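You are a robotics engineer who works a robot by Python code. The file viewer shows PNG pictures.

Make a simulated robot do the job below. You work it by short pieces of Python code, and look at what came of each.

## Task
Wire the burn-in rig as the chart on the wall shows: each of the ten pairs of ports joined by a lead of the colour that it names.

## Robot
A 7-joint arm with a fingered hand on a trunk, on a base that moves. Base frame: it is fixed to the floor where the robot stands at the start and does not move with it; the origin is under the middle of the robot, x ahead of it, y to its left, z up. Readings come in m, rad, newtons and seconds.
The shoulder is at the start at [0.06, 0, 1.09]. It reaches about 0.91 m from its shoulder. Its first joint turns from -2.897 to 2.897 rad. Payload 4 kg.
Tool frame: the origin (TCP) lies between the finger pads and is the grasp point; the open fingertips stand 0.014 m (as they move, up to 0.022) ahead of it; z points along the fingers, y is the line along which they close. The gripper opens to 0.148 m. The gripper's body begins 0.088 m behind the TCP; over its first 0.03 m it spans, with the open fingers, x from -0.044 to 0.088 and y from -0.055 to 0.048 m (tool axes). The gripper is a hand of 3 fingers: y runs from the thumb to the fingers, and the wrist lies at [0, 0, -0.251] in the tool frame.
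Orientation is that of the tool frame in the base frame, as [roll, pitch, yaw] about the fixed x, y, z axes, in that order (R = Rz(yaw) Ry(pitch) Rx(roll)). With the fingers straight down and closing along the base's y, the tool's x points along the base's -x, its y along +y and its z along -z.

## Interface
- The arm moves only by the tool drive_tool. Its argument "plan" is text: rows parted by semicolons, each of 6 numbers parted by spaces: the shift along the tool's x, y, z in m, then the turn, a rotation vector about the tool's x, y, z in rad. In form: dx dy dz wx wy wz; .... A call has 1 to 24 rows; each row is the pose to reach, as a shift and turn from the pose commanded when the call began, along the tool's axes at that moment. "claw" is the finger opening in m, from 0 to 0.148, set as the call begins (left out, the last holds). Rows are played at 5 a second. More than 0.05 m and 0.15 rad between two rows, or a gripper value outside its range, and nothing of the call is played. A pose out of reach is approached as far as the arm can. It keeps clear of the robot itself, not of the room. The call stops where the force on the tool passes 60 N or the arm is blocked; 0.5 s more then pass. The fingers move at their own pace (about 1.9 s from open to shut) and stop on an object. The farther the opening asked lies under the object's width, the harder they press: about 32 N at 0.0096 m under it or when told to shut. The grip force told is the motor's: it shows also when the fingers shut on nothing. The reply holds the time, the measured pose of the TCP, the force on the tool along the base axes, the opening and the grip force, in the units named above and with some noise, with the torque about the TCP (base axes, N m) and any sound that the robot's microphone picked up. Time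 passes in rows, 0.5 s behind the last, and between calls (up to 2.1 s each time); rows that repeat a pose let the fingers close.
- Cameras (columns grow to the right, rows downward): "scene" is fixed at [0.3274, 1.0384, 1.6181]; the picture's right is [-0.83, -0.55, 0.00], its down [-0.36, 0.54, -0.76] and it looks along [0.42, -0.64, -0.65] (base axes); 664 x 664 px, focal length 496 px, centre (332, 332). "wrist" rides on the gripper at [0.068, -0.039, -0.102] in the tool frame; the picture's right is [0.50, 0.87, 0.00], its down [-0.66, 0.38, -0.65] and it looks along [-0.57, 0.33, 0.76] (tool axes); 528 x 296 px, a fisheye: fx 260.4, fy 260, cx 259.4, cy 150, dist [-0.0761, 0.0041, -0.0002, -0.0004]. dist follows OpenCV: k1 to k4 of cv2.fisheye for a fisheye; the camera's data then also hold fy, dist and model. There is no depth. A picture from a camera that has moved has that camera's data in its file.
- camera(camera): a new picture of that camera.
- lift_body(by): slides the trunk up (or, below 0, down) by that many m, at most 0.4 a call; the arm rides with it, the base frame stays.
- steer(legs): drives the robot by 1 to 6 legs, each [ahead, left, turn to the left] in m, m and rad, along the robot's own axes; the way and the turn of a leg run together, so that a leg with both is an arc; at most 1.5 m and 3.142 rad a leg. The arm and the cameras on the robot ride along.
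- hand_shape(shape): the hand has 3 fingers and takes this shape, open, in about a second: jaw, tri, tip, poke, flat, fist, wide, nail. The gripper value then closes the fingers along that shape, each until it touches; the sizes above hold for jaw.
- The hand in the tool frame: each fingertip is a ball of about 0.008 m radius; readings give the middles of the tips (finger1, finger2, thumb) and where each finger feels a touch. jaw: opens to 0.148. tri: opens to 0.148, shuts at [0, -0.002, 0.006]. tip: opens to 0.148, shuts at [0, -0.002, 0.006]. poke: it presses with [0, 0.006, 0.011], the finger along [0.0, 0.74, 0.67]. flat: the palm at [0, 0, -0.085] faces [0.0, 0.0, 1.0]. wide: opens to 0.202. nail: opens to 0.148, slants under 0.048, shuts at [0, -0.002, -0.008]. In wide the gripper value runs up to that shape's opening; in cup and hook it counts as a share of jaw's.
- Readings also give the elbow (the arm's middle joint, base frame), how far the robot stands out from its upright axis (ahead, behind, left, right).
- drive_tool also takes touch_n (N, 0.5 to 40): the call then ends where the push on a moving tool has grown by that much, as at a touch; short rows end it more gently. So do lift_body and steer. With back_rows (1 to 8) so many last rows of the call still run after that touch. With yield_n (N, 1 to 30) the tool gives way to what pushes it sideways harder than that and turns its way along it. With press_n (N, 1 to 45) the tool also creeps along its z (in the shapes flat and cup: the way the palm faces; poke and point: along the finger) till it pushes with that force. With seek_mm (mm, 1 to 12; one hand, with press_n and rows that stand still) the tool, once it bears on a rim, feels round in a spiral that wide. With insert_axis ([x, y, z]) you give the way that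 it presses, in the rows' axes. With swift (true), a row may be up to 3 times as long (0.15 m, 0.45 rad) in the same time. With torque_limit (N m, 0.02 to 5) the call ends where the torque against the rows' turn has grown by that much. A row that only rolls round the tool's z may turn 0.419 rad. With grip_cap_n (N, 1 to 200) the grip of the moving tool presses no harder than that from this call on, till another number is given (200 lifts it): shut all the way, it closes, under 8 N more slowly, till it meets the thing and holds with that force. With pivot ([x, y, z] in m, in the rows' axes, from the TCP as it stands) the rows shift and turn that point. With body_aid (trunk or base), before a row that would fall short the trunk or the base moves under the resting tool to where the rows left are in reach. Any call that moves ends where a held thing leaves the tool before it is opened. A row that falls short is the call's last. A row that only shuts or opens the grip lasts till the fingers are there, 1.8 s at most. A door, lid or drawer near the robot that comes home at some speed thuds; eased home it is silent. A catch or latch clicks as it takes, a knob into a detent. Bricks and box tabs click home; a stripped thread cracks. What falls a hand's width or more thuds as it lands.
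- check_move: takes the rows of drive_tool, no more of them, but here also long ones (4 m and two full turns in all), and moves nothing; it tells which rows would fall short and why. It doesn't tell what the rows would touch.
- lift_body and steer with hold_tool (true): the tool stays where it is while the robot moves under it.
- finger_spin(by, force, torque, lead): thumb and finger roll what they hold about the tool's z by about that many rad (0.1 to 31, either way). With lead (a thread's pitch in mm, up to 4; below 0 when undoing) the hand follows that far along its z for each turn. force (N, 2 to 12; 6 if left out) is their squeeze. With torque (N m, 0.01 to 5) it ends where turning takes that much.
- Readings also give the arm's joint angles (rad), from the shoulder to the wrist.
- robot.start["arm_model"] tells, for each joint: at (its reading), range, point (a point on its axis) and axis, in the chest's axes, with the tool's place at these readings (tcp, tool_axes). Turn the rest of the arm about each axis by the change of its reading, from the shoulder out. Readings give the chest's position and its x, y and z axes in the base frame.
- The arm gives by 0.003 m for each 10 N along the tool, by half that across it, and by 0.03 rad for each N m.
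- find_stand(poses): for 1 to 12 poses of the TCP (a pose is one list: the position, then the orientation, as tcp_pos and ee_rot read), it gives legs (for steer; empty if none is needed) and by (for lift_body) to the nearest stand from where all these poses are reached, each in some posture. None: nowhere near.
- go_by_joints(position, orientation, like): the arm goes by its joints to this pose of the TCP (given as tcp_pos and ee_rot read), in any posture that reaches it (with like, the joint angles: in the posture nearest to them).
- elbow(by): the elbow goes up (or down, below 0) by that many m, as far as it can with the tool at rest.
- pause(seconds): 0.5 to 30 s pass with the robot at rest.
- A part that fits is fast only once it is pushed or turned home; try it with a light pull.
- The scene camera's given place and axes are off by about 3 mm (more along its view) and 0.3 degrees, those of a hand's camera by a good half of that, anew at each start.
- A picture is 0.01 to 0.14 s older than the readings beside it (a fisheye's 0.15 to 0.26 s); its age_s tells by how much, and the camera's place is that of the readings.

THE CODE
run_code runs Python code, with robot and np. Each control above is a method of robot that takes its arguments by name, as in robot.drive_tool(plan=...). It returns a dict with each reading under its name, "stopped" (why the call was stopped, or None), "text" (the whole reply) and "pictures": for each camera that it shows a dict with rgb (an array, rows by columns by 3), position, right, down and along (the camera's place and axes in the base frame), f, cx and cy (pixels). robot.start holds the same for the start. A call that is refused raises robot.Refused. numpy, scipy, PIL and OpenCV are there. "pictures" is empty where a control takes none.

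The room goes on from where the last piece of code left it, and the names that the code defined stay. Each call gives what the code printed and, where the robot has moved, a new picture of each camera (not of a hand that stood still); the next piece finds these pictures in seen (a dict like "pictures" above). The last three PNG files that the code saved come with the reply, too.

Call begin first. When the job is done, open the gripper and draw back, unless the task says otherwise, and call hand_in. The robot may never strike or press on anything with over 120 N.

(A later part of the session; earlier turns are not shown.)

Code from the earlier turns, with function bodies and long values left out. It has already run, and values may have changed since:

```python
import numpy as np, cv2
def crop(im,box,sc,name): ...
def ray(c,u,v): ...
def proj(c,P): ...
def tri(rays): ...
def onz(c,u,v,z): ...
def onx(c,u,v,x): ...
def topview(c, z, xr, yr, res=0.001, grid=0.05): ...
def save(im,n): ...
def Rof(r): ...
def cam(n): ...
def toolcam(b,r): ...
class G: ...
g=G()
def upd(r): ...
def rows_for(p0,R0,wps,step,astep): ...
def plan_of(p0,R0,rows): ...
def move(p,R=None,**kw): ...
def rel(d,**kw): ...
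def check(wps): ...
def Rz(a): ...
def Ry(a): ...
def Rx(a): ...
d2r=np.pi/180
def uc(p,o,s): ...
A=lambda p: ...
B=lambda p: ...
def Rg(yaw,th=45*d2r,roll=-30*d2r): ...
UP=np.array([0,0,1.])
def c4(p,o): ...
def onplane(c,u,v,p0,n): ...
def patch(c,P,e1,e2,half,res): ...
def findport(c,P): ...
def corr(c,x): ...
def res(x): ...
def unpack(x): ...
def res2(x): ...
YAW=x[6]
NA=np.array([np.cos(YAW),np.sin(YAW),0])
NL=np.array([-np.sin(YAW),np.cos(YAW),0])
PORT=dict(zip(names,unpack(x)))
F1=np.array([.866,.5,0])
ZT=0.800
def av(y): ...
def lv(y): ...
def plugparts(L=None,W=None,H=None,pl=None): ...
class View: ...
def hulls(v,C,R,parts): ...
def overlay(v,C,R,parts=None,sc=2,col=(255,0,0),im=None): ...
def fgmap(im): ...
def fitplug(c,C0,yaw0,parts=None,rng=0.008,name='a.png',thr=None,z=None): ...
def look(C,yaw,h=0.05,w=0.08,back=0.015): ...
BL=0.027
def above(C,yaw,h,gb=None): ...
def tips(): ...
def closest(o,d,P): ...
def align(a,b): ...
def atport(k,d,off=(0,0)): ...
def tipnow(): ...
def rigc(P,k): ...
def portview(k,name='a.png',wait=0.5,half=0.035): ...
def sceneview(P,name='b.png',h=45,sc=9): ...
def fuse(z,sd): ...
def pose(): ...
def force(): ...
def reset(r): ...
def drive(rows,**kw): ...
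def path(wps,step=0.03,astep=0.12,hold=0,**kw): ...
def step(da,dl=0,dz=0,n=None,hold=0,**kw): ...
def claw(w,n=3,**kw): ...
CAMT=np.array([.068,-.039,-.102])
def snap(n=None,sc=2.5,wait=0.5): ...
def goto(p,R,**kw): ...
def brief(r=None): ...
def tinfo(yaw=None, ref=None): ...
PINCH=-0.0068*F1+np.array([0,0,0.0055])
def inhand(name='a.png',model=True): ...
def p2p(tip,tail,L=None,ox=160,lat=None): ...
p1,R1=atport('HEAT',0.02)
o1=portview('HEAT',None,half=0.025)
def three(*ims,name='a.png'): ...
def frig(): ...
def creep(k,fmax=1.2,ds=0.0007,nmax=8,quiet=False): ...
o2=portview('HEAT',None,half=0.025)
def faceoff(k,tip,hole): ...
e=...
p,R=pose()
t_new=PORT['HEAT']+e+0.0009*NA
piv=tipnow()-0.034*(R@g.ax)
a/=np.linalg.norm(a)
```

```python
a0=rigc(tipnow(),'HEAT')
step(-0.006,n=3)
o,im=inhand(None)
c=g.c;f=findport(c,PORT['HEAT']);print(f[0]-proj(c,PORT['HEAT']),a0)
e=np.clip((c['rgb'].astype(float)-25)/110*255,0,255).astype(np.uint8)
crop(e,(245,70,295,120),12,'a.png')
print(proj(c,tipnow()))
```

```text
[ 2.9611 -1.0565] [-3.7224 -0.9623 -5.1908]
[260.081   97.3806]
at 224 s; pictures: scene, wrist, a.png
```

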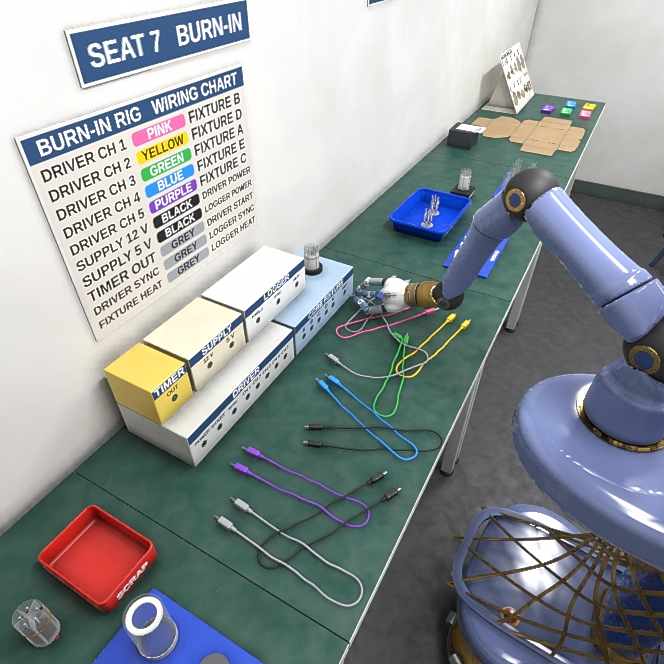

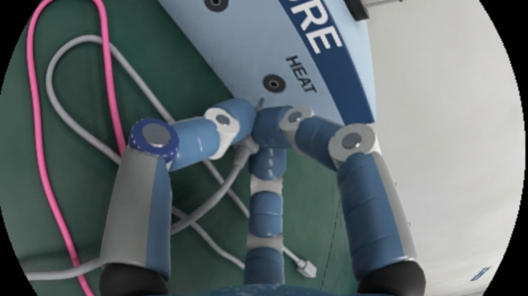

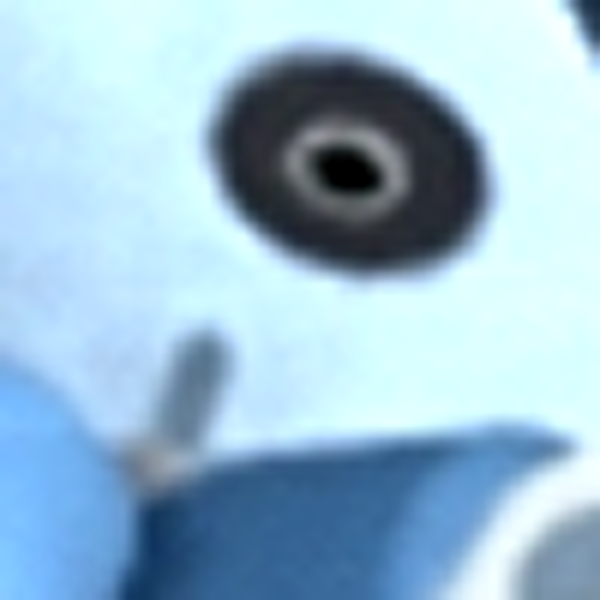

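```python
g.used=set()
def landmarks(c,sd=0.0003,extra=0.0005,verbose=False):
    zs=[]
    for k,P in PORT.items():
        if k in g.used: continue
        q=P-c['position'];dist=np.linalg.norm(q)
        if dist>0.24 or abs(q@NA)/dist<0.4: continue
        f=findport(c,P)
        if f is None: continue
        o,d=ray(c,*f[0]);e=q-d*(q@d)
        if np.linalg.norm(e)<0.004: zs.append((k,d,e,dist))
    if not zs: return c
    I=np.linalg.inv(g.P+np.eye(3)*extra**2);b=np.zeros(3)
    for k,d,e,dist in zs:
        M=(np.eye(3)-np.outer(d,d))/(sd*(dist/0.14)**2)**2;I=I+M;b+=M@e
    g.P=np.linalg.inv(I);dx=g.P@b;g.cp=g.cp+dx;c['position']=c['position']+dx
    if verbose: print('landmarks',[z[0] for z in zs],(dx*1000).round(1))
    return c
snap0=snap
def snap(n=None,sc=2.5,wait=0.5,lm=True):
    c=snap0(n,sc,wait)
    if lm and np.linalg.norm(force())<1.5: landmarks(c,verbose=g.verbose)
    return c
g.verbose=True
c=snap();p,R=pose()
t=onplane(c,262.0,97.2,PORT['HEAT']-0.0099*NA,NA);print(rigc(t,'HEAT'),rigc(tipnow(),'HEAT'))
g.tip=R.T@(t-p)
mid=p+R@PINCH;a=t-(mid-[0,0,0.004]);a/=np.linalg.norm(a);print(a@NL/d2r,a[2]/d2r,np.linalg.norm(t-mid))
g.ax=R.T@(0.6*a+0.4*NA);g.ax/=np.linalg.norm(g.ax)
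goto(*atport('HEAT',0.010),step=0.004);snap()
goto(*atport('HEAT',0.002),step=0.002)
creep('HEAT',fmax=2,nmax=10,ds=0.001)
o2=portview('HEAT',None,half=0.025);tinfo()
three((o2,160),(o2,880))
```

```text
landmarks ['HEAT'] [-0.6  0.2 -1.1]
[-9.9    -1.4504 -5.6589] [-10.4013  -0.8796  -6.5942]
-4.1747168339116 -2.247522967134908 0.03569513966389431
   a -1.0 F [-0.  -0.  -0.1];   a 0.1 F [ 0.2  0.1 -0. ];   a 1.3 F [-0.5  0.  -0.4];   a 2.3 F [-1.  -0.5 -0.8];   a 3.5 F [-0.6 -0.3 -0.8];   a 4.5 F [-1.6 -0.5 -1. ];   a 5.4 F [-1.6 -0.9 -0.4];   a 6.4 F [-2.5 -0.9 -0.5];
tip in port frame (a,l,z) mm [ 6.4244 -0.2074  0.5406] F [-2.16 -1.38 -0.34]
  tips [[0.8, -0.2, 47.5], [3.4, -11.0, 43.9], [2.5, 9.1, 40.9]] touch [[4.1, -2.0, 43.8], [4.6, -6.9, 43.4], [2.9, 5.5, 40.8]]
at 239 s; pictures: scene, wrist, a.png
```

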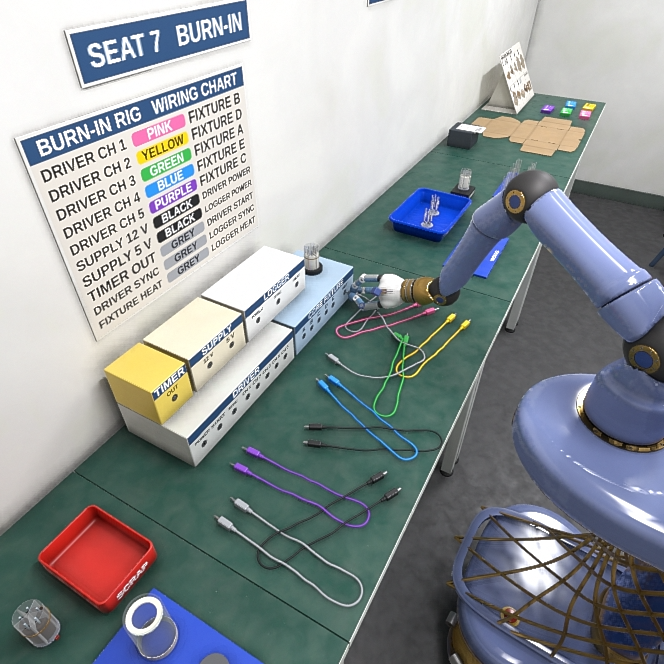

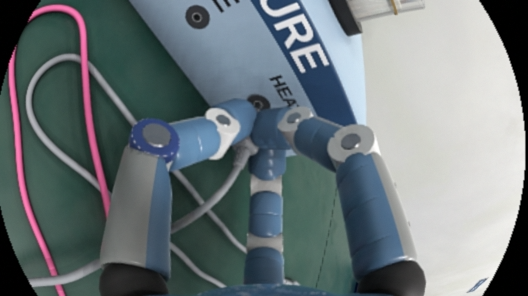

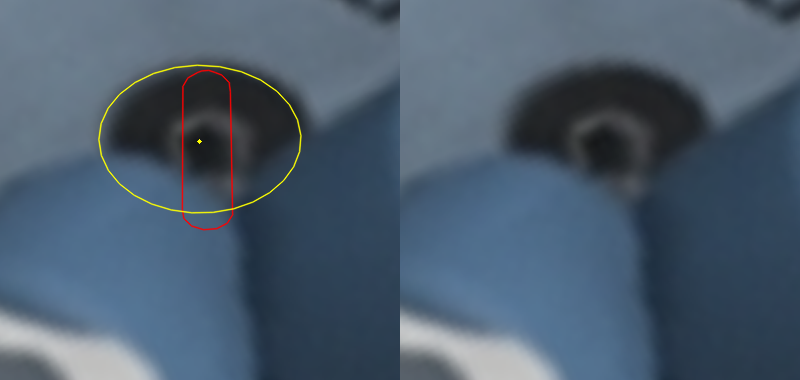

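```python
def push(k,fmax=14,ds=0.001,nmax=14,amax=21,gain=0.00015):
    for i in range(nmax):
        f=frig();lat=np.clip(f[1:]*gain,-0.0005,0.0005)*(np.abs(f[1:])>0.6)
        r=step(ds,lat[0],lat[1],n=1,hold=3);f=frig();a=rigc(tipnow(),k)[0]
        extra=[l for l in r['text'].split('\n') if 'sound' in l.lower() or 'heard' in l.lower() or 'click' in l.lower()]
        print('a %.1f'%a,f.round(1),extra or '',end='; ')
        if -f[0]>fmax or r['stopped'] or a>amax: break
    print();return f
push('HEAT');brief();tinfo()
o2=portview('HEAT',None,half=0.035);save(o2[:,720:],'a.png')
```

```text
a 7.4 [-3.7 -0.2  0. ] ; a 8.4 [-5.1 -0.7  1. ] ; a 9.4 [-5.1 -0.4  1. ] ; a 10.4 [-4.9 -0.3 -0.4] ; a 11.4 [-5.4 -1.3  0.2] ; a 12.4 [-6.8 -1.5 -0.3] ; a 13.4 [-8.4  0.3 -0.7] ; a 14.4 [-12.   -0.8   1.1] ; a 15.3 [-13.5   0.2  -0.3] ; off by [-6.1005 -0.7557  0.4489]
a 16.3 [-16.7   1.5   0.2] ; 
t 251.7 p [0.8734, 0.1064, 0.8481] cp [0.8795 0.1072 0.8477] F [-16.73   0.28   0.22] w 0.0102 gf 32.4 stop 
  tips [[1.2, -0.5, 48.6], [3.4, -10.0, 44.0], [2.5, 9.1, 41.3]] touch [[3.5, -2.1, 42.0], [3.6, -6.8, 42.9], [3.4, 4.8, 40.7]]
tip in port frame (a,l,z) mm [16.3338 -0.9786  0.6451] F [-16.42  -0.07   0.31]
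at 252 s; pictures: scene, wrist, a.png
```

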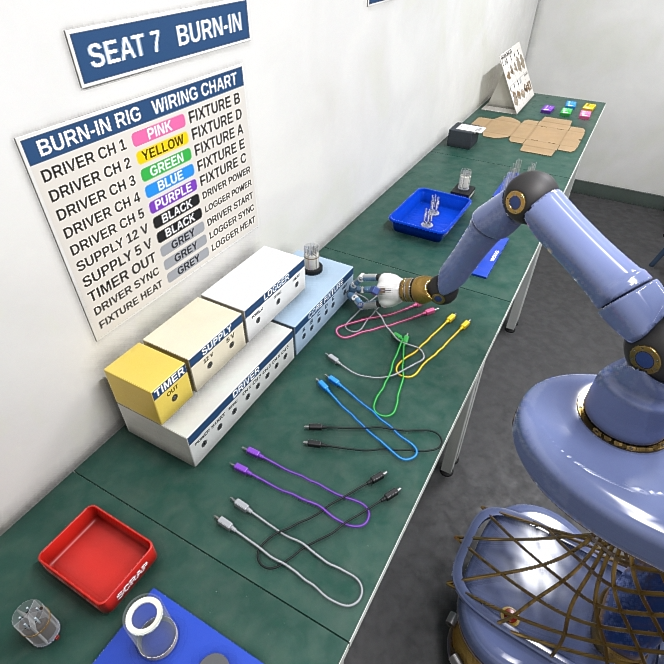

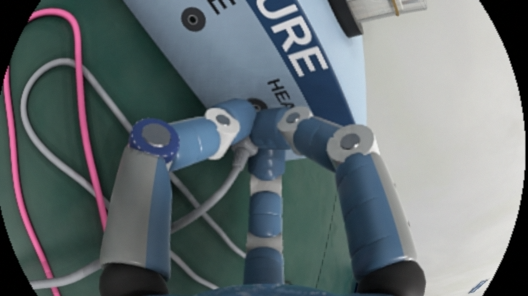

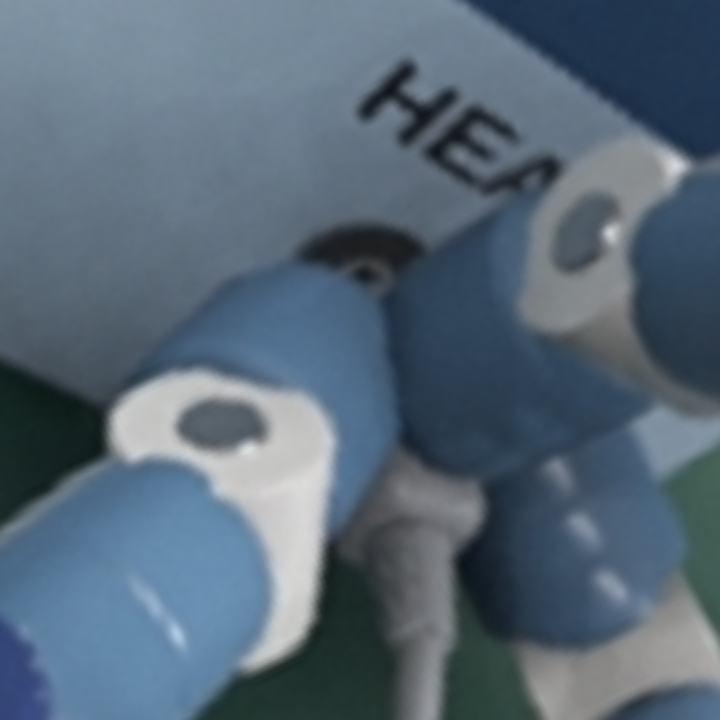

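```python
push('HEAT',fmax=23,amax=23,nmax=6);brief();tinfo();print(g.r['text'])
o2=portview('HEAT',None,half=0.035);save(o2[:,720:],'a.png')
```

```text
off by [-6.8853 -0.8993  0.5489]
a 17.3 [-17.2  -0.   -0.4] ; a 20.9 [-5.8  0.5  5.3] ; 
t 255.2 p [0.8837, 0.1105, 0.8524] cp [0.8837 0.1105 0.8524] F [-5.85  0.09  5.34] w 0.0031 gf 7.6 stop stopped in row 4: the held thing left the tool; the commande
  tips [[1.1, 2.0, 53.2], [7.4, -10.3, 50.6], [4.4, 10.2, 45.3]] touch []
time: 255.2
tcp_pos: [0.8837, 0.1105, 0.8524]
ee_rot: [2.193, -0.955, 1.126]
contact_force: [-0.8, 0.9, 1.0]
mean force: [-5.85, 0.09, 5.34]
wrist_torque: [0.0, -0.05, 0.0]
width: 0.0031
finger_force: 7.6
shape: jaw
fingertips: [[0.002, -0.0012, 0.0008], [-0.0045, 0.0094, 0.0075], [0.0006, -0.0114, 0.0066]]
joint angles: [0.433, 1.065, 0.077, 1.684, -0.564, -0.852, 1.204]
elbow: [0.4957, 0.1322, 1.2188]
joints allow a turn about the tool's z of: [4.363, -5.76]
trunk travel left (down, up): [-0.525, 0.065]
robot x, y, heading: [0.1504, 0.2541, 0.011]
stands out: [0.753, 0.336, 0.342, 0.291]
chest position: [0.1487, 0.2556, 1.0892]
chest axes: [[0.9999, 0.0102, 0.0], [-0.0102, 0.9999, -0.0001], [0.0, 0.0001, 1.0]]
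stopped in row 4: the held thing left the tool; the commanded pose is now the measured one
tip in port frame (a,l,z) mm [20.8792  2.1056  5.7192] F [-2.48  1.3   0.45]
at 256 s; pictures: scene, wrist, a.png
```

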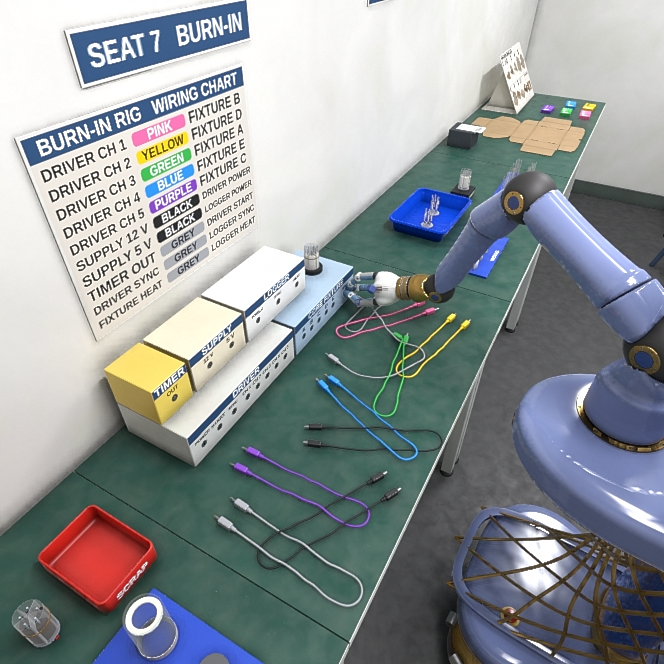

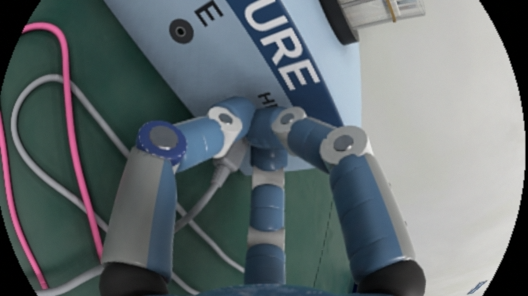

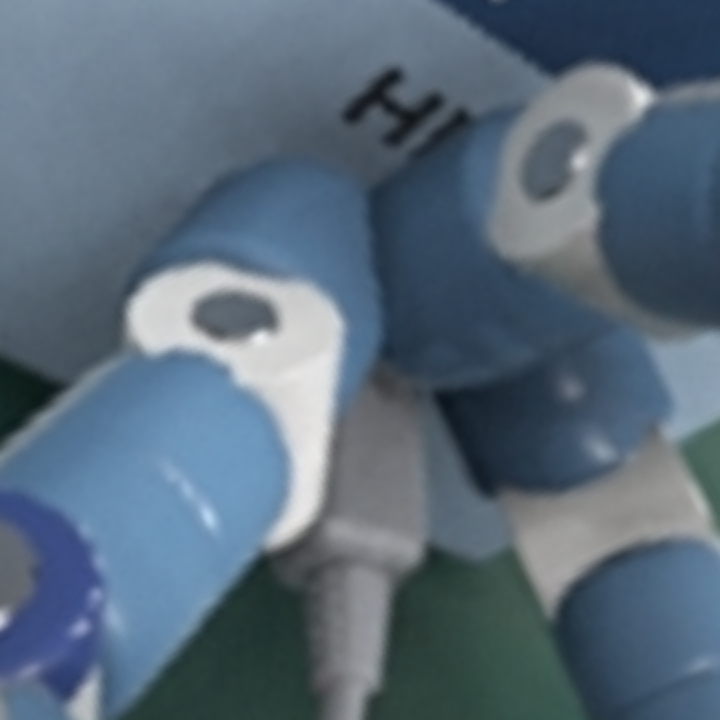

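```python
step(-0.008,0,0.012,n=5);step(-0.02,0,0.015,n=4)
g.used.add('HEAT')
Rv=Rg(YAW,30*d2r)
pv=PORT['HEAT']-0.052*NA+0.035*UP+0.0*NL
move(pv,Rv,claw=0.05);c=snap(wait=0.8);brief()
def plugview(k,c=None,gap=0.0,name='a.png',half=0.035):
    c=c or g.c;C=PORT[k]-(BL/2+gap)*NA;v=View(c,C,half,360,up=NA);g.v=v
    im=cv2.resize(np.clip((v.im/200.)**0.85*255,0,255).astype(np.uint8),None,fx=2,fy=2,interpolation=cv2.INTER_CUBIC)
    o=overlay(v,C,Rz(YAW),plugparts()[:2],im=im.copy())
    out=np.hstack([o[80:680,180:540],im[80:680,180:540]])
    if name: save(out,name)
    return out
plugview('HEAT')
```

```text
t 261.0 p [0.8498, 0.1054, 0.8684] cp [0.8496 0.1055 0.8684] F [0.22 0.3  0.22] w 0.0487 gf 0.1 stop
at 261 s; pictures: scene, wrist, a.png
```

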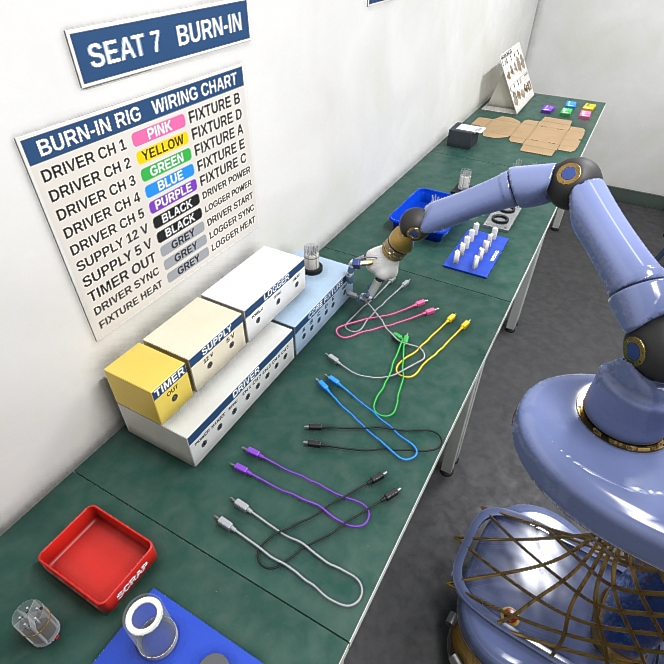

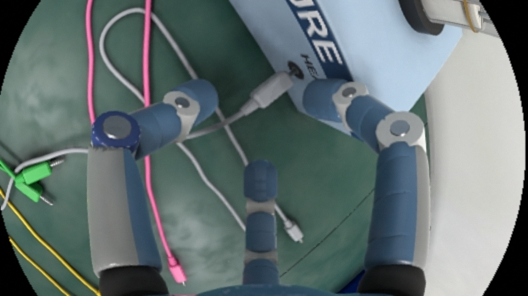

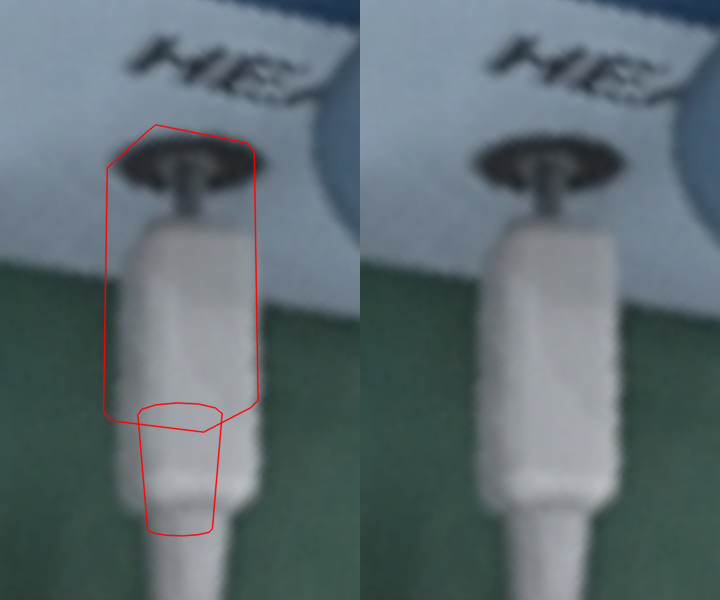

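```python
def behind(k,d,h=0,th=72*d2r,l=0):
    R=Rg(YAW,th);return PORT[k]-d*NA+h*UP+l*NL-R@np.array([0,0,0.006]),R
g.yaw=YAW
d0=0.0088+BL+0.006
path([behind('HEAT',d0+0.005,0.035,50*d2r),behind('HEAT',d0,0.025)],claw=0.028,step=0.01)
snap();goto(*behind('HEAT',d0,0.0),step=0.004);c=snap();brief();tinfo()
ims=[cv2.resize(c['rgb'][60:200,190:340],None,fx=3.5,fy=3.5,interpolation=cv2.INTER_CUBIC)]
claw(0.0,8,grip_cap_n=10);c=snap();brief();tinfo()
ims.append(cv2.resize(c['rgb'][60:200,190:340],None,fx=3.5,fy=3.5,interpolation=cv2.INTER_CUBIC));save(np.hstack(ims),'a.png')
```

```text
t 265.7 p [0.8542, 0.1054, 0.836] cp [0.8542 0.1057 0.8352] F [ 0.07  0.24 -0.26] w 0.027 gf 0.1 stop 
  tips [[12.4, 0.2, 54.4], [2.0, -18.6, 22.8], [2.0, 19.4, 24.0]] touch []
t 269.0 p [0.8537, 0.1047, 0.8355] cp [0.8542 0.1058 0.8349] F [-0.9  -0.68  0.88] w 0.0052 gf 6.6 stop 
  tips [[10.1, -0.1, 44.8], [4.8, -8.5, 28.4], [4.3, 7.5, 28.3]] touch [[11.5, -0.5, 39.6], [8.2, -5.1, 30.0], [4.6, 2.5, 31.3]]
at 269 s; pictures: scene, wrist, a.png
```

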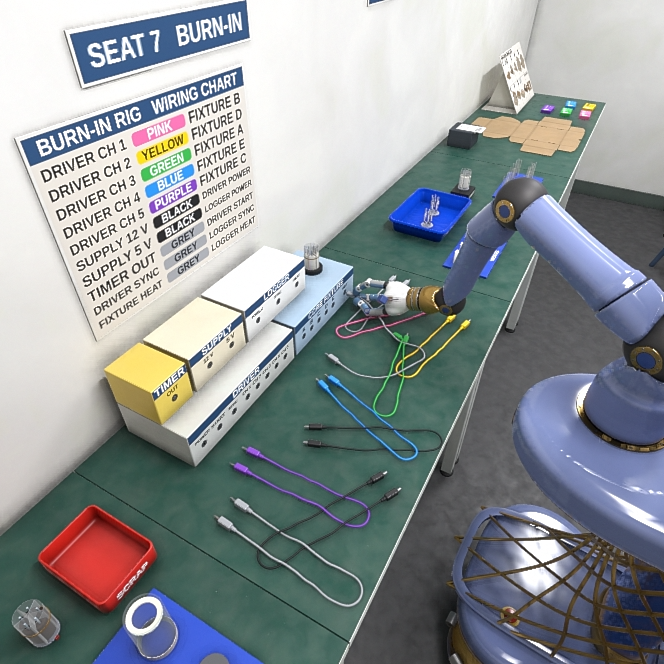

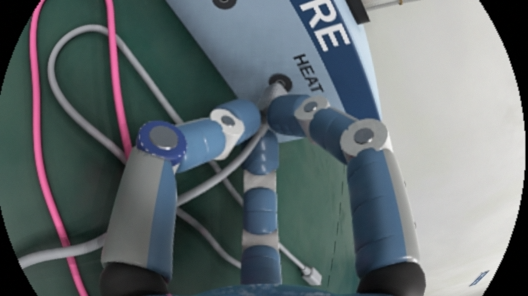

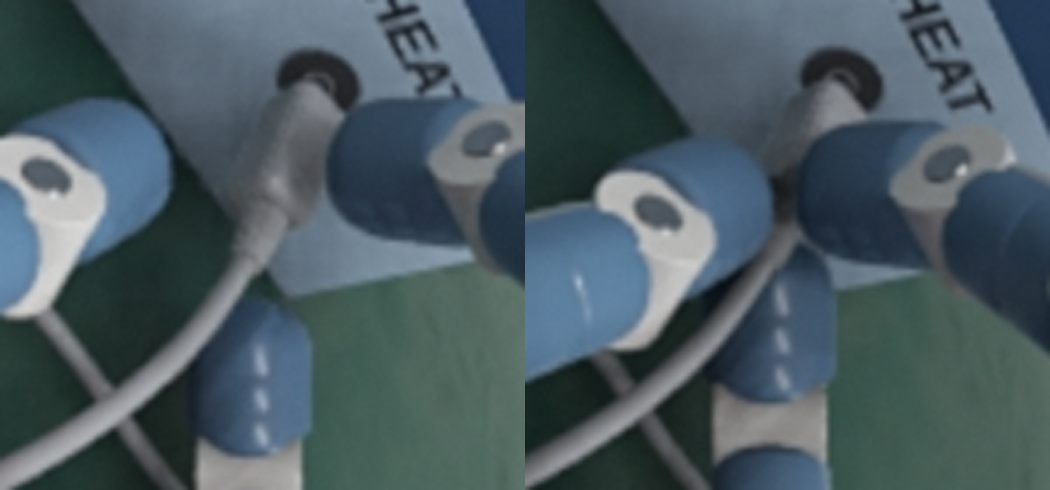

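```python
def push(k,fmax=14,ds=0.001,nmax=14,gain=0.00015,amax=99):
    a0=g.cp@NA
    for i in range(nmax):
        f=frig();lat=np.clip(f[1:]*gain,-0.0005,0.0005)*(np.abs(f[1:])>0.6)
        r=step(ds,lat[0],lat[1],n=1,hold=3);f=frig();a=(g.cp@NA-a0)*1000
        extra=[l for l in r['text'].split('\n') if any(w in l.lower() for w in('sound','heard','click','microph'))]
        print('%.1f (%.1f)'%(a,a+f[0]*0.33),f.round(1),extra or '',end='; ')
        if -f[0]>fmax or r['stopped'] or a>amax: break
    print();return f
_drive=drive
import io,contextlib
def drive(rows,**kw):
    b=io.StringIO()
    with contextlib.redirect_stdout(b): r=_drive(rows,**kw)
    if b.getvalue() and np.linalg.norm(force())<5: print(b.getvalue(),end='')
    return r
claw(0.0,4,grip_cap_n=20)
push('HEAT',fmax=24,nmax=20);brief();tinfo()
c=snap();crop(c['rgb'],(190,60,340,200),3.5,'a.png')
```

```text
1.0 (0.3) [-2.  -1.2  1.3] ; 2.0 (0.4) [-4.7 -1.6  1. ] ; 3.0 (1.1) [-5.7 -1.5  0.9] ; 4.0 (1.3) [-8.3 -1.5  1.4] ; 5.0 (2.0) [-9.1 -1.4  0.5] ; 6.0 (2.7) [-10.1  -0.9   1.1] ; 7.0 (3.0) [-12.1  -0.5   1.2] ; 8.0 (3.5) [-13.5  -1.2   0.7] ; 9.0 (4.5) [-13.7  -0.4   1.4] ; 10.0 (5.0) [-15.3   0.1   1.5] ; 11.0 (5.4) [-16.9  -0.5   1.4] ; 12.0 (5.4) [-20.1   0.3   2.1] ; 13.0 (7.9) [-15.5  -0.5   0.8] ['heard: snap']; 14.0 (8.9) [-15.5  -0.1   1.6] ; 15.0 (9.3) [-17.3  -0.2   0.2] ; 16.0 (9.1) [-20.9   0.5   1. ] ; 17.0 (9.5) [-22.7   0.    0.2] ; 18.0 (10.0) [-24.3  -0.4  -0.1] ; 
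t 286.3 p [0.8625, 0.104, 0.839] cp [0.8723 0.1057 0.8377] F [-24.21  -2.16  -0.06] w 0.0043 gf 19.7 stop 
  tips [[7.8, 0.5, 46.1], [2.9, -5.8, 29.2], [3.9, 7.5, 31.7]] touch [[12.1, 1.5, 40.8], [9.2, -4.8, 30.3], [4.4, 3.6, 33.4]]
at 287 s; pictures: scene, wrist, a.png
```

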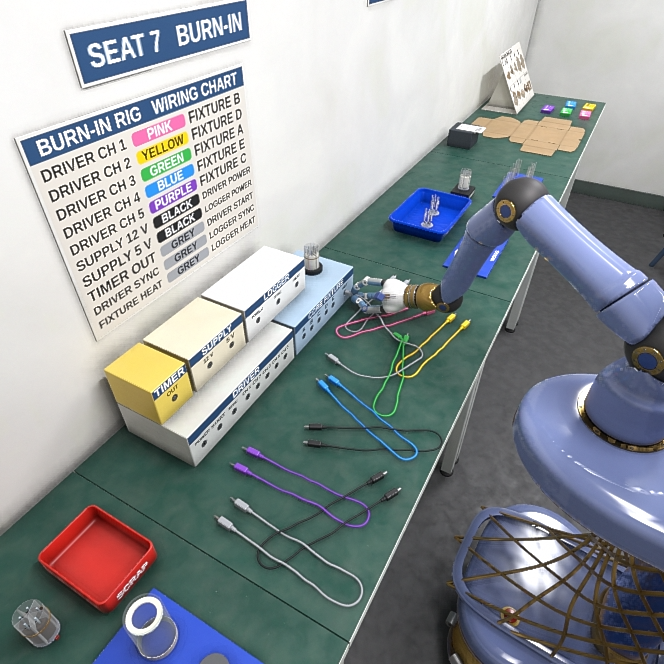

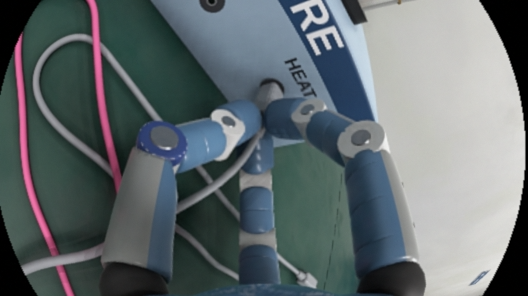

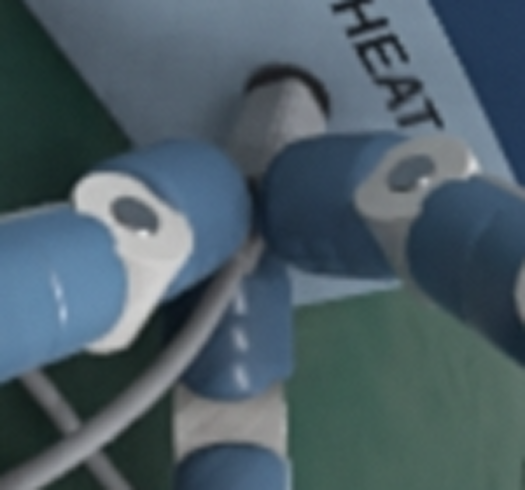

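```python
step(-0.008,n=4,hold=2);brief()
claw(0.022,5);brief()
step(-0.004,0,0.02,n=5)
move(pv,Rv,claw=0.05);c=snap(wait=0.8);brief()
plugview('HEAT')
```

```text
t 289.0 p [0.8611, 0.1044, 0.8393] cp [0.8643 0.1051 0.8377] F [-7.29 -1.14 -0.99] w 0.004 gf 20.2 stop 
t 291.2 p [0.8611, 0.1043, 0.839] cp [0.8643 0.1051 0.8377] F [-0.22  0.07  0.14] w 0.0227 gf 0.1 stop 
t 295.6 p [0.8494, 0.1046, 0.8697] cp [0.849  0.1049 0.8691] F [ 0.11 -0.1   0.  ] w 0.0498 gf 0.0 stop
at 296 s; pictures: scene, wrist, a.png
```

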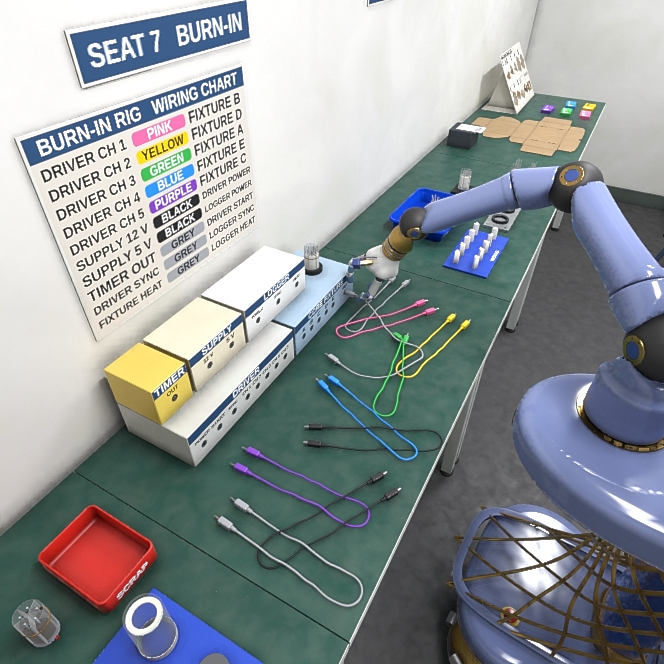

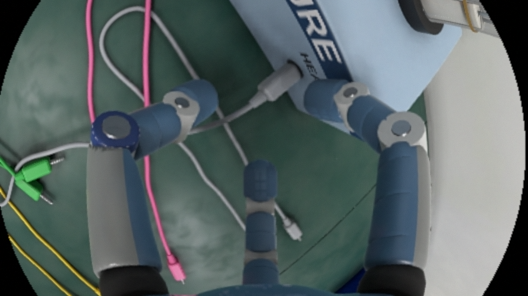

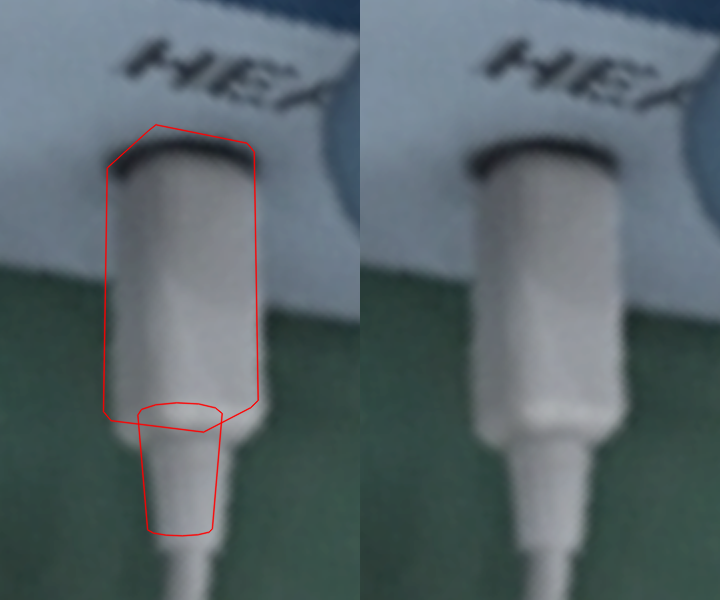

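```python
path([(pose()[0]+[-0.02,0,0.05],None),((0.78,0.05,1.02),Rg(YAW,40*d2r))])
def layout(name='a.png',xr=(0.44,0.96),yr=(-0.12,0.86),res=0.0008):
    S=cam('scene');save(topview(S,0.805,xr,yr,res),name);g.S=S
layout()
```

```text
at 297 s; pictures: scene, wrist, a.png
```

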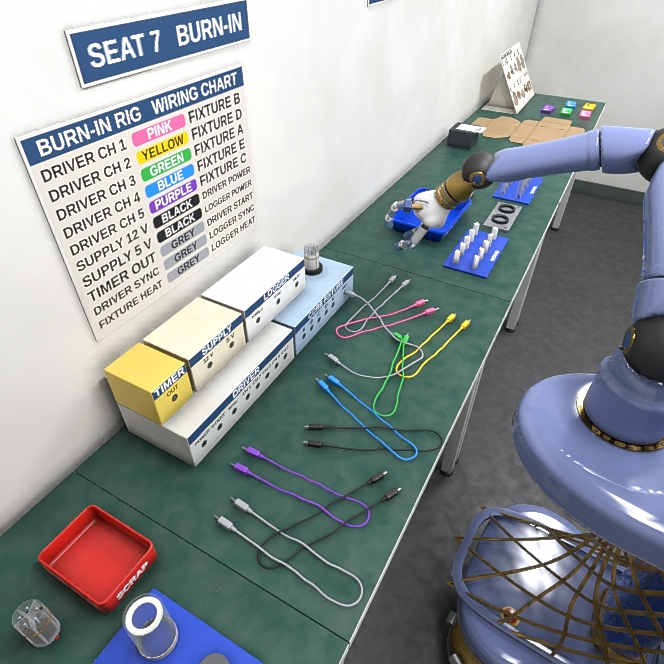

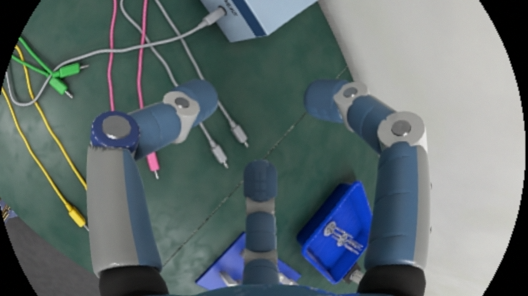

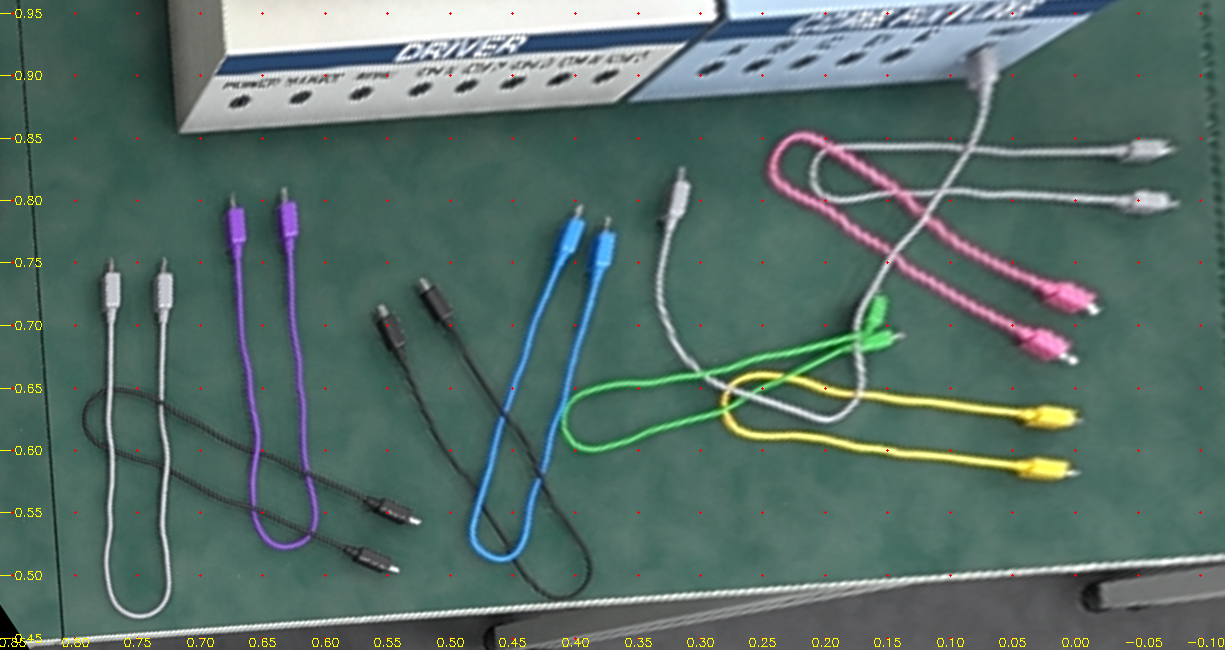

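```python
g.verbose=False
def overview(x,y,z=0.93,yaw=None,name='a.png',half=0.13,res=0.0004):
    # camera looks straight down at (x,y)
    yaw=YAW if yaw is None else yaw
    R=Rg(yaw,41*d2r,30*d2r);pc=np.array([x,y,z+0.12]);p=pc-R@CAMT
    p0,_=pose();zz=max(p0[2],p[2])
    path([([p0[0],p0[1],zz],None),([p[0],p[1],zz],R),(p,R)],claw=0.148);c=snap(wait=0.7)
    if name: save(topview(c,0.805,(x-half*0.7,x+half*0.8),(y-half,y+half),res),name)
    return c
c=overview(0.69,0.23,0.90);brief();print(g.r['joint angles'])
```

```text
t 302.9 p [0.6975, 0.2337, 0.8923] cp [0.6977 0.232  0.8919] F [ 0.19 -0.35 -0.14] w 0.1467 gf 0.1 stop 
[0.157, 0.469, 0.04, 2.334, -0.293, -0.387, 2.22]
at 303 s; pictures: scene, wrist, a.png
```

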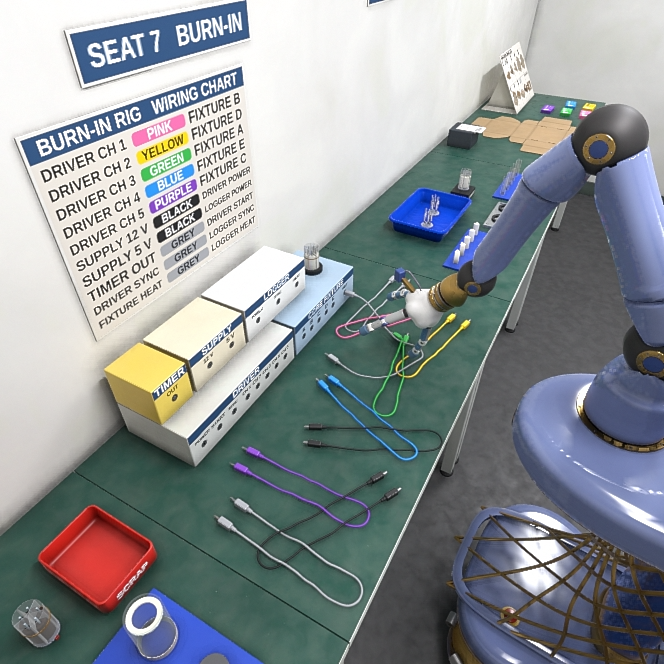

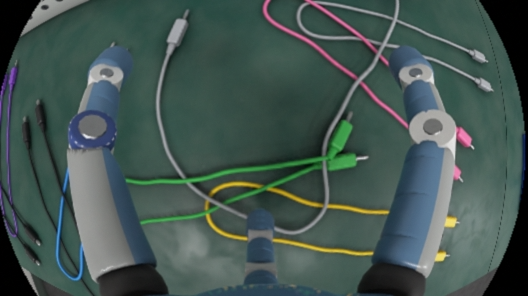

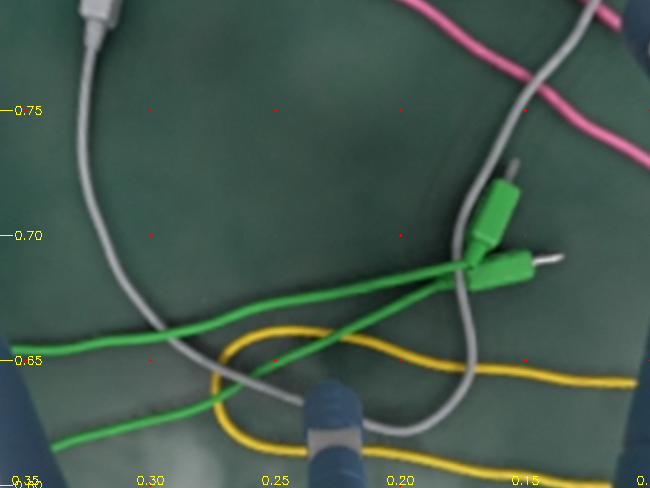

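```python
def steer(a,l):
    r=robot.steer(legs=[[a,l,0]]);reset(r);print('base',r['robot x, y, heading'],r['stopped'])
rel([0,0,0.04]);steer(0,0.13)
c=overview(0.765,0.39,0.865,name=None)
B1=fitplug(c,(0.772,0.403),-19*d2r,rng=0.004,name='a.png');B2=fitplug(c,(0.762,0.377),-13*d2r,rng=0.004,name=None)
im=overlay(g.v,B1[0],Rz(B1[1]));im=overlay(g.v,B2[0],Rz(B2[1]),im=im);save(im,'a.png')
```

```text
base [0.1478, 0.3896, 0.013] None
SHORT
t 307.6 p [0.7673, 0.3891, 0.8631] cp [0.7727 0.3908 0.8566] F [-6.1  0.1 23.4] w 0.1459 gf 0.1 stop 
Traceback (most recent call last):
  File "code51", line 5, in <module>
    c=overview(0.765,0.39,0.865,name=None)
  File "code50", line 8, in overview
    path([([p0[0],p0[1],zz],None),([p[0],p[1],zz],R),(p,R)],claw=0.148);c=snap(wait=0.7)
    ~~~~^^^^^^^^^^^^^^^^^^^^^^^^^^^^^^^^^^^^^^^^^^^^^^^^^^^^^^^^^^^^^^^
  File "code31", line 34, in path
    if g.off: print('SHORT');brief();raise Exception('short')
                                     ^^^^^^^^^^^^^^^^^^^^^^^^
Exception: short
at 308 s; pictures: scene, wrist
```

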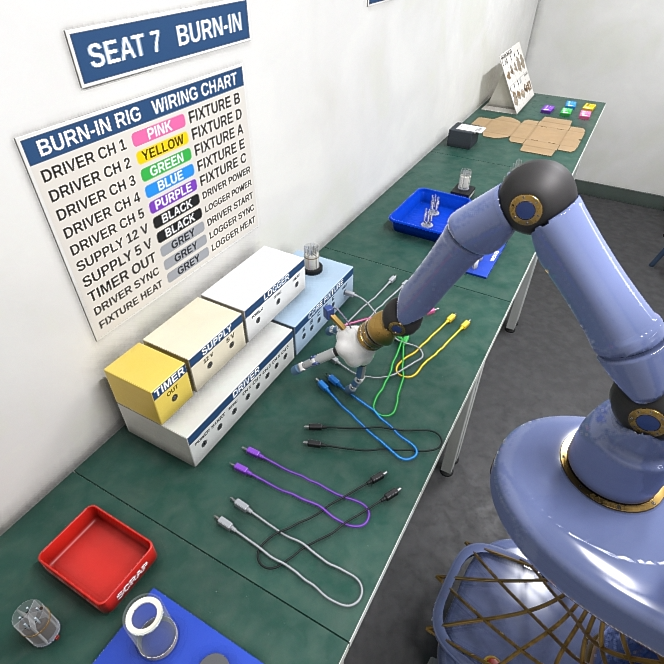

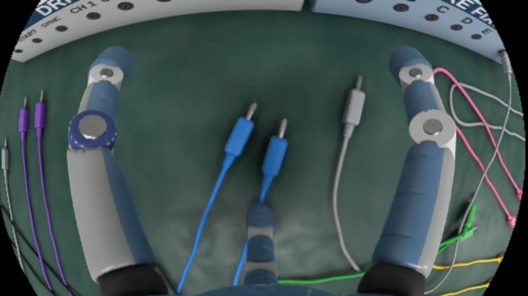

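```python
step(0,0,0.035,n=5);brief()
def handspheres(w):
    r=w/2+0.008;S=[]
    for e in (F1,np.array([-.866,.5,0]),np.array([0,-1.,0])):
        q=[(r,0.006),(r+0.017-0.22*(r-0.02),-0.011-0.1*(r-0.02)),(0.05+0.3*(r-0.02),-0.041),(0.036,-0.09)]
        for (a,b),(c_,d) in zip(q[:-1],q[1:]):
            for t in(0,.5): S.append(np.r_[e*(a+(c_-a)*t)+[0,0,b+(d-b)*t],0.0085])
    S+= [np.r_[CAMT,0.024],[0,0,-0.11,0.05],[0,0,-0.18,0.04],[0,0,-0.251,0.055]]
    return np.array(S)
def clearance(p,R,w):
    S=handspheres(w);P=p+S[:,:3]@R.T;Q=np.c_[P@NA,P@NL,P[:,2]]
    out={'bench':(Q[:,2]-ZT-S[:,3]).min()}
    for nm,lo,hi in [('low',(0.905,-0.008,0.7),(1.09,0.658,0.882)),('up',(0.964,0.135,0.7),(1.09,0.658,0.968)),('valve',(0.97,0.06,0.7),(1.05,0.135,0.96)),('wall',(1.11,-5,0),(2,5,3)),('scrap',(0.80,0.78,0.7),(1.02,1.0,0.85))]:
        d=np.linalg.norm(np.maximum(np.maximum(np.array(lo)-Q,Q-np.array(hi)),0),axis=1)-S[:,3];out[nm]=d.min()
    return out
_path=path
def path(wps,step=0.03,astep=0.12,hold=0,margin=0.004,**kw):
    if margin is not None:
        p0,R0=pose();w0=max(g.r['width'],0.008);w1=max(kw.get('claw',w0),0.008)
        W=[(np.array(p,float),R0 if R is None else R) for p,R in wps];c0=clearance(p0,R0,w0)
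        for p,R in rows_for(p0,R0,W,0.008,0.06):
            for w in {w0,w1}:
                cl=clearance(p,R,w)
                for k,d in cl.items():
                    if d<min(margin,c0[k]-0.0015): raise Exception('clearance %s %.4f at %s w %.3f'%(k,d,p,w))
    return _path(wps,step,astep,hold,**kw)
c=snap()
B1=fitplug(c,(0.772,0.403),-19*d2r,rng=0.004,name=None);B2=fitplug(c,(0.762,0.377),-13*d2r,rng=0.004,name=None)
im=overlay(g.v,B1[0],Rz(B1[1]));im=overlay(g.v,B2[0],Rz(B2[1]),im=im);save(im[100:620,60:560],'a.png');print(clearance(*pose(),0.148))
```

```text
t 309.1 p [0.772, 0.3896, 0.891] cp [0.7723 0.3901 0.8913] F [ 0.2  0.3 -0.4] w 0.1475 gf 0.0 stop 
plug [0.7695 0.4049 0.8058] yaw -21.7 shift mm [-2.4687  1.8916] score 0.97
plug [0.7549 0.379  0.8058] yaw -9.4 shift mm [-7.0841  1.9921] score 0.95
{'bench': np.float64(0.023481079546180457), 'low': np.float64(0.06924915318138214), 'up': np.float64(0.12191916942274578), 'valve': np.float64(0.17709395598434371), 'wall': np.float64(0.2679191694227459), 'scrap': np.float64(0.3740149054211587)}
at 310 s; pictures: scene, wrist, a.png
```

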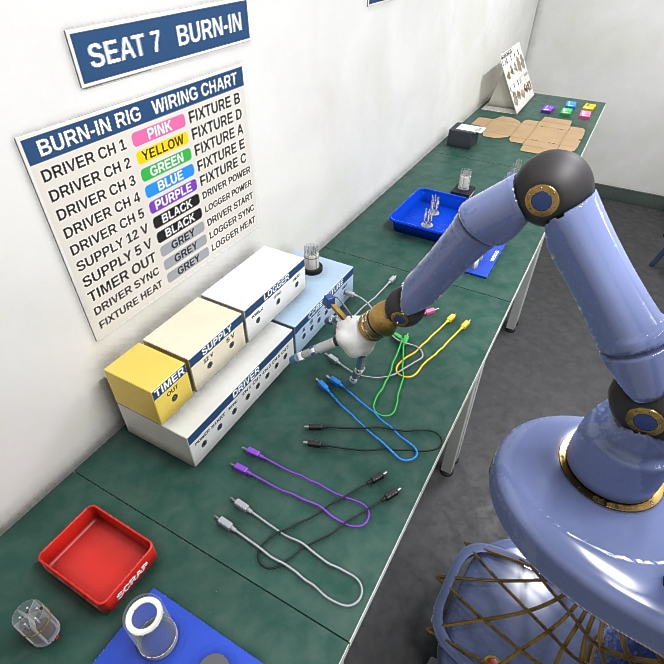

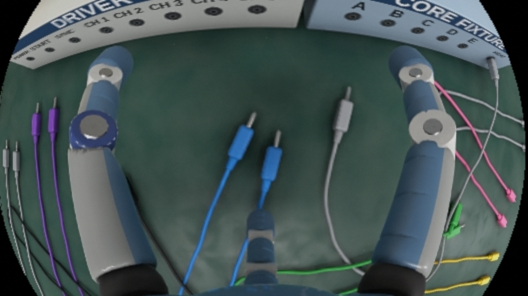

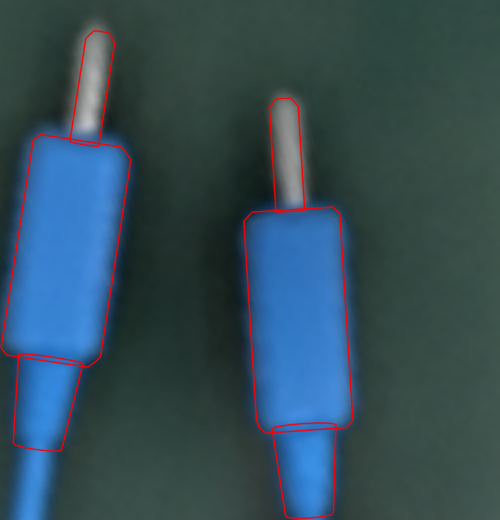

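```python
def nudge(P0,P1,yaw,w=0.07,tilt=20*d2r,h=0.0108,up=0.03):
    R=Rg(yaw,tilt,30*d2r+0*np.pi);r=w/2+0.008;tip=np.array([-.866*r,.5*r,0.006])
    f=lambda P,z:np.array([P[0],P[1],ZT+z])-R@tip
    p0,_=pose();pa=f(P0,h+up)
    path([([p0[0],p0[1],max(p0[2],pa[2])],None),([pa[0],pa[1],max(p0[2],pa[2])],R),(pa,R)],claw=w,hold=2);snap()
    goto(f(P0,h+0.014),R,step=0.008)
    r=move(f(P0,h),R,step=0.002,touch_n=3,margin=None)
    if r['stopped']: brief();print('tip z',tips()[1])
    z=g.cp[2];pts=[P1] if np.ndim(P1)==1 else P1
    r=path([([f(P,0)[0],f(P,0)[1],z],R) for P in pts],step=0.004,touch_n=5,margin=None);brief()
    e=np.r_[np.array(pts[-1][:2])-np.array((pts[-2] if len(pts)>1 else P0)[:2]),0];e/=np.linalg.norm(e)
    p,_=pose();path([(p-e*0.003+[0,0,0.003],R),(p-e*0.003+[0,0,up],R)],step=0.008,margin=None)
C,yw=B1
P0=C-0.003*av(yw)-0.0152*lv(yw)
nudge(P0,P0+0.024*lv(yw),-15*d2r)
TH=60*d2r
Cn=C+0.021*lv(yw)
c=look(Cn,yw,back=0.02,w=0.07)
C,yw=fitplug(c,Cn,yw,rng=0.010,name=None);save(overlay(g.v,C,Rz(yw))[100:620,110:610],'a.png')
```

```text
t 318.4 p [0.8077, 0.4018, 0.8312] cp [0.8071 0.4039 0.8311] F [-0.5 -0.6  0.4] w 0.0702 gf 0.1 stop 
plug [0.7734 0.4259 0.8058] yaw -9.5 shift mm [-3.91   1.489] score 0.87
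at 323 s; pictures: scene, wrist, a.png
```

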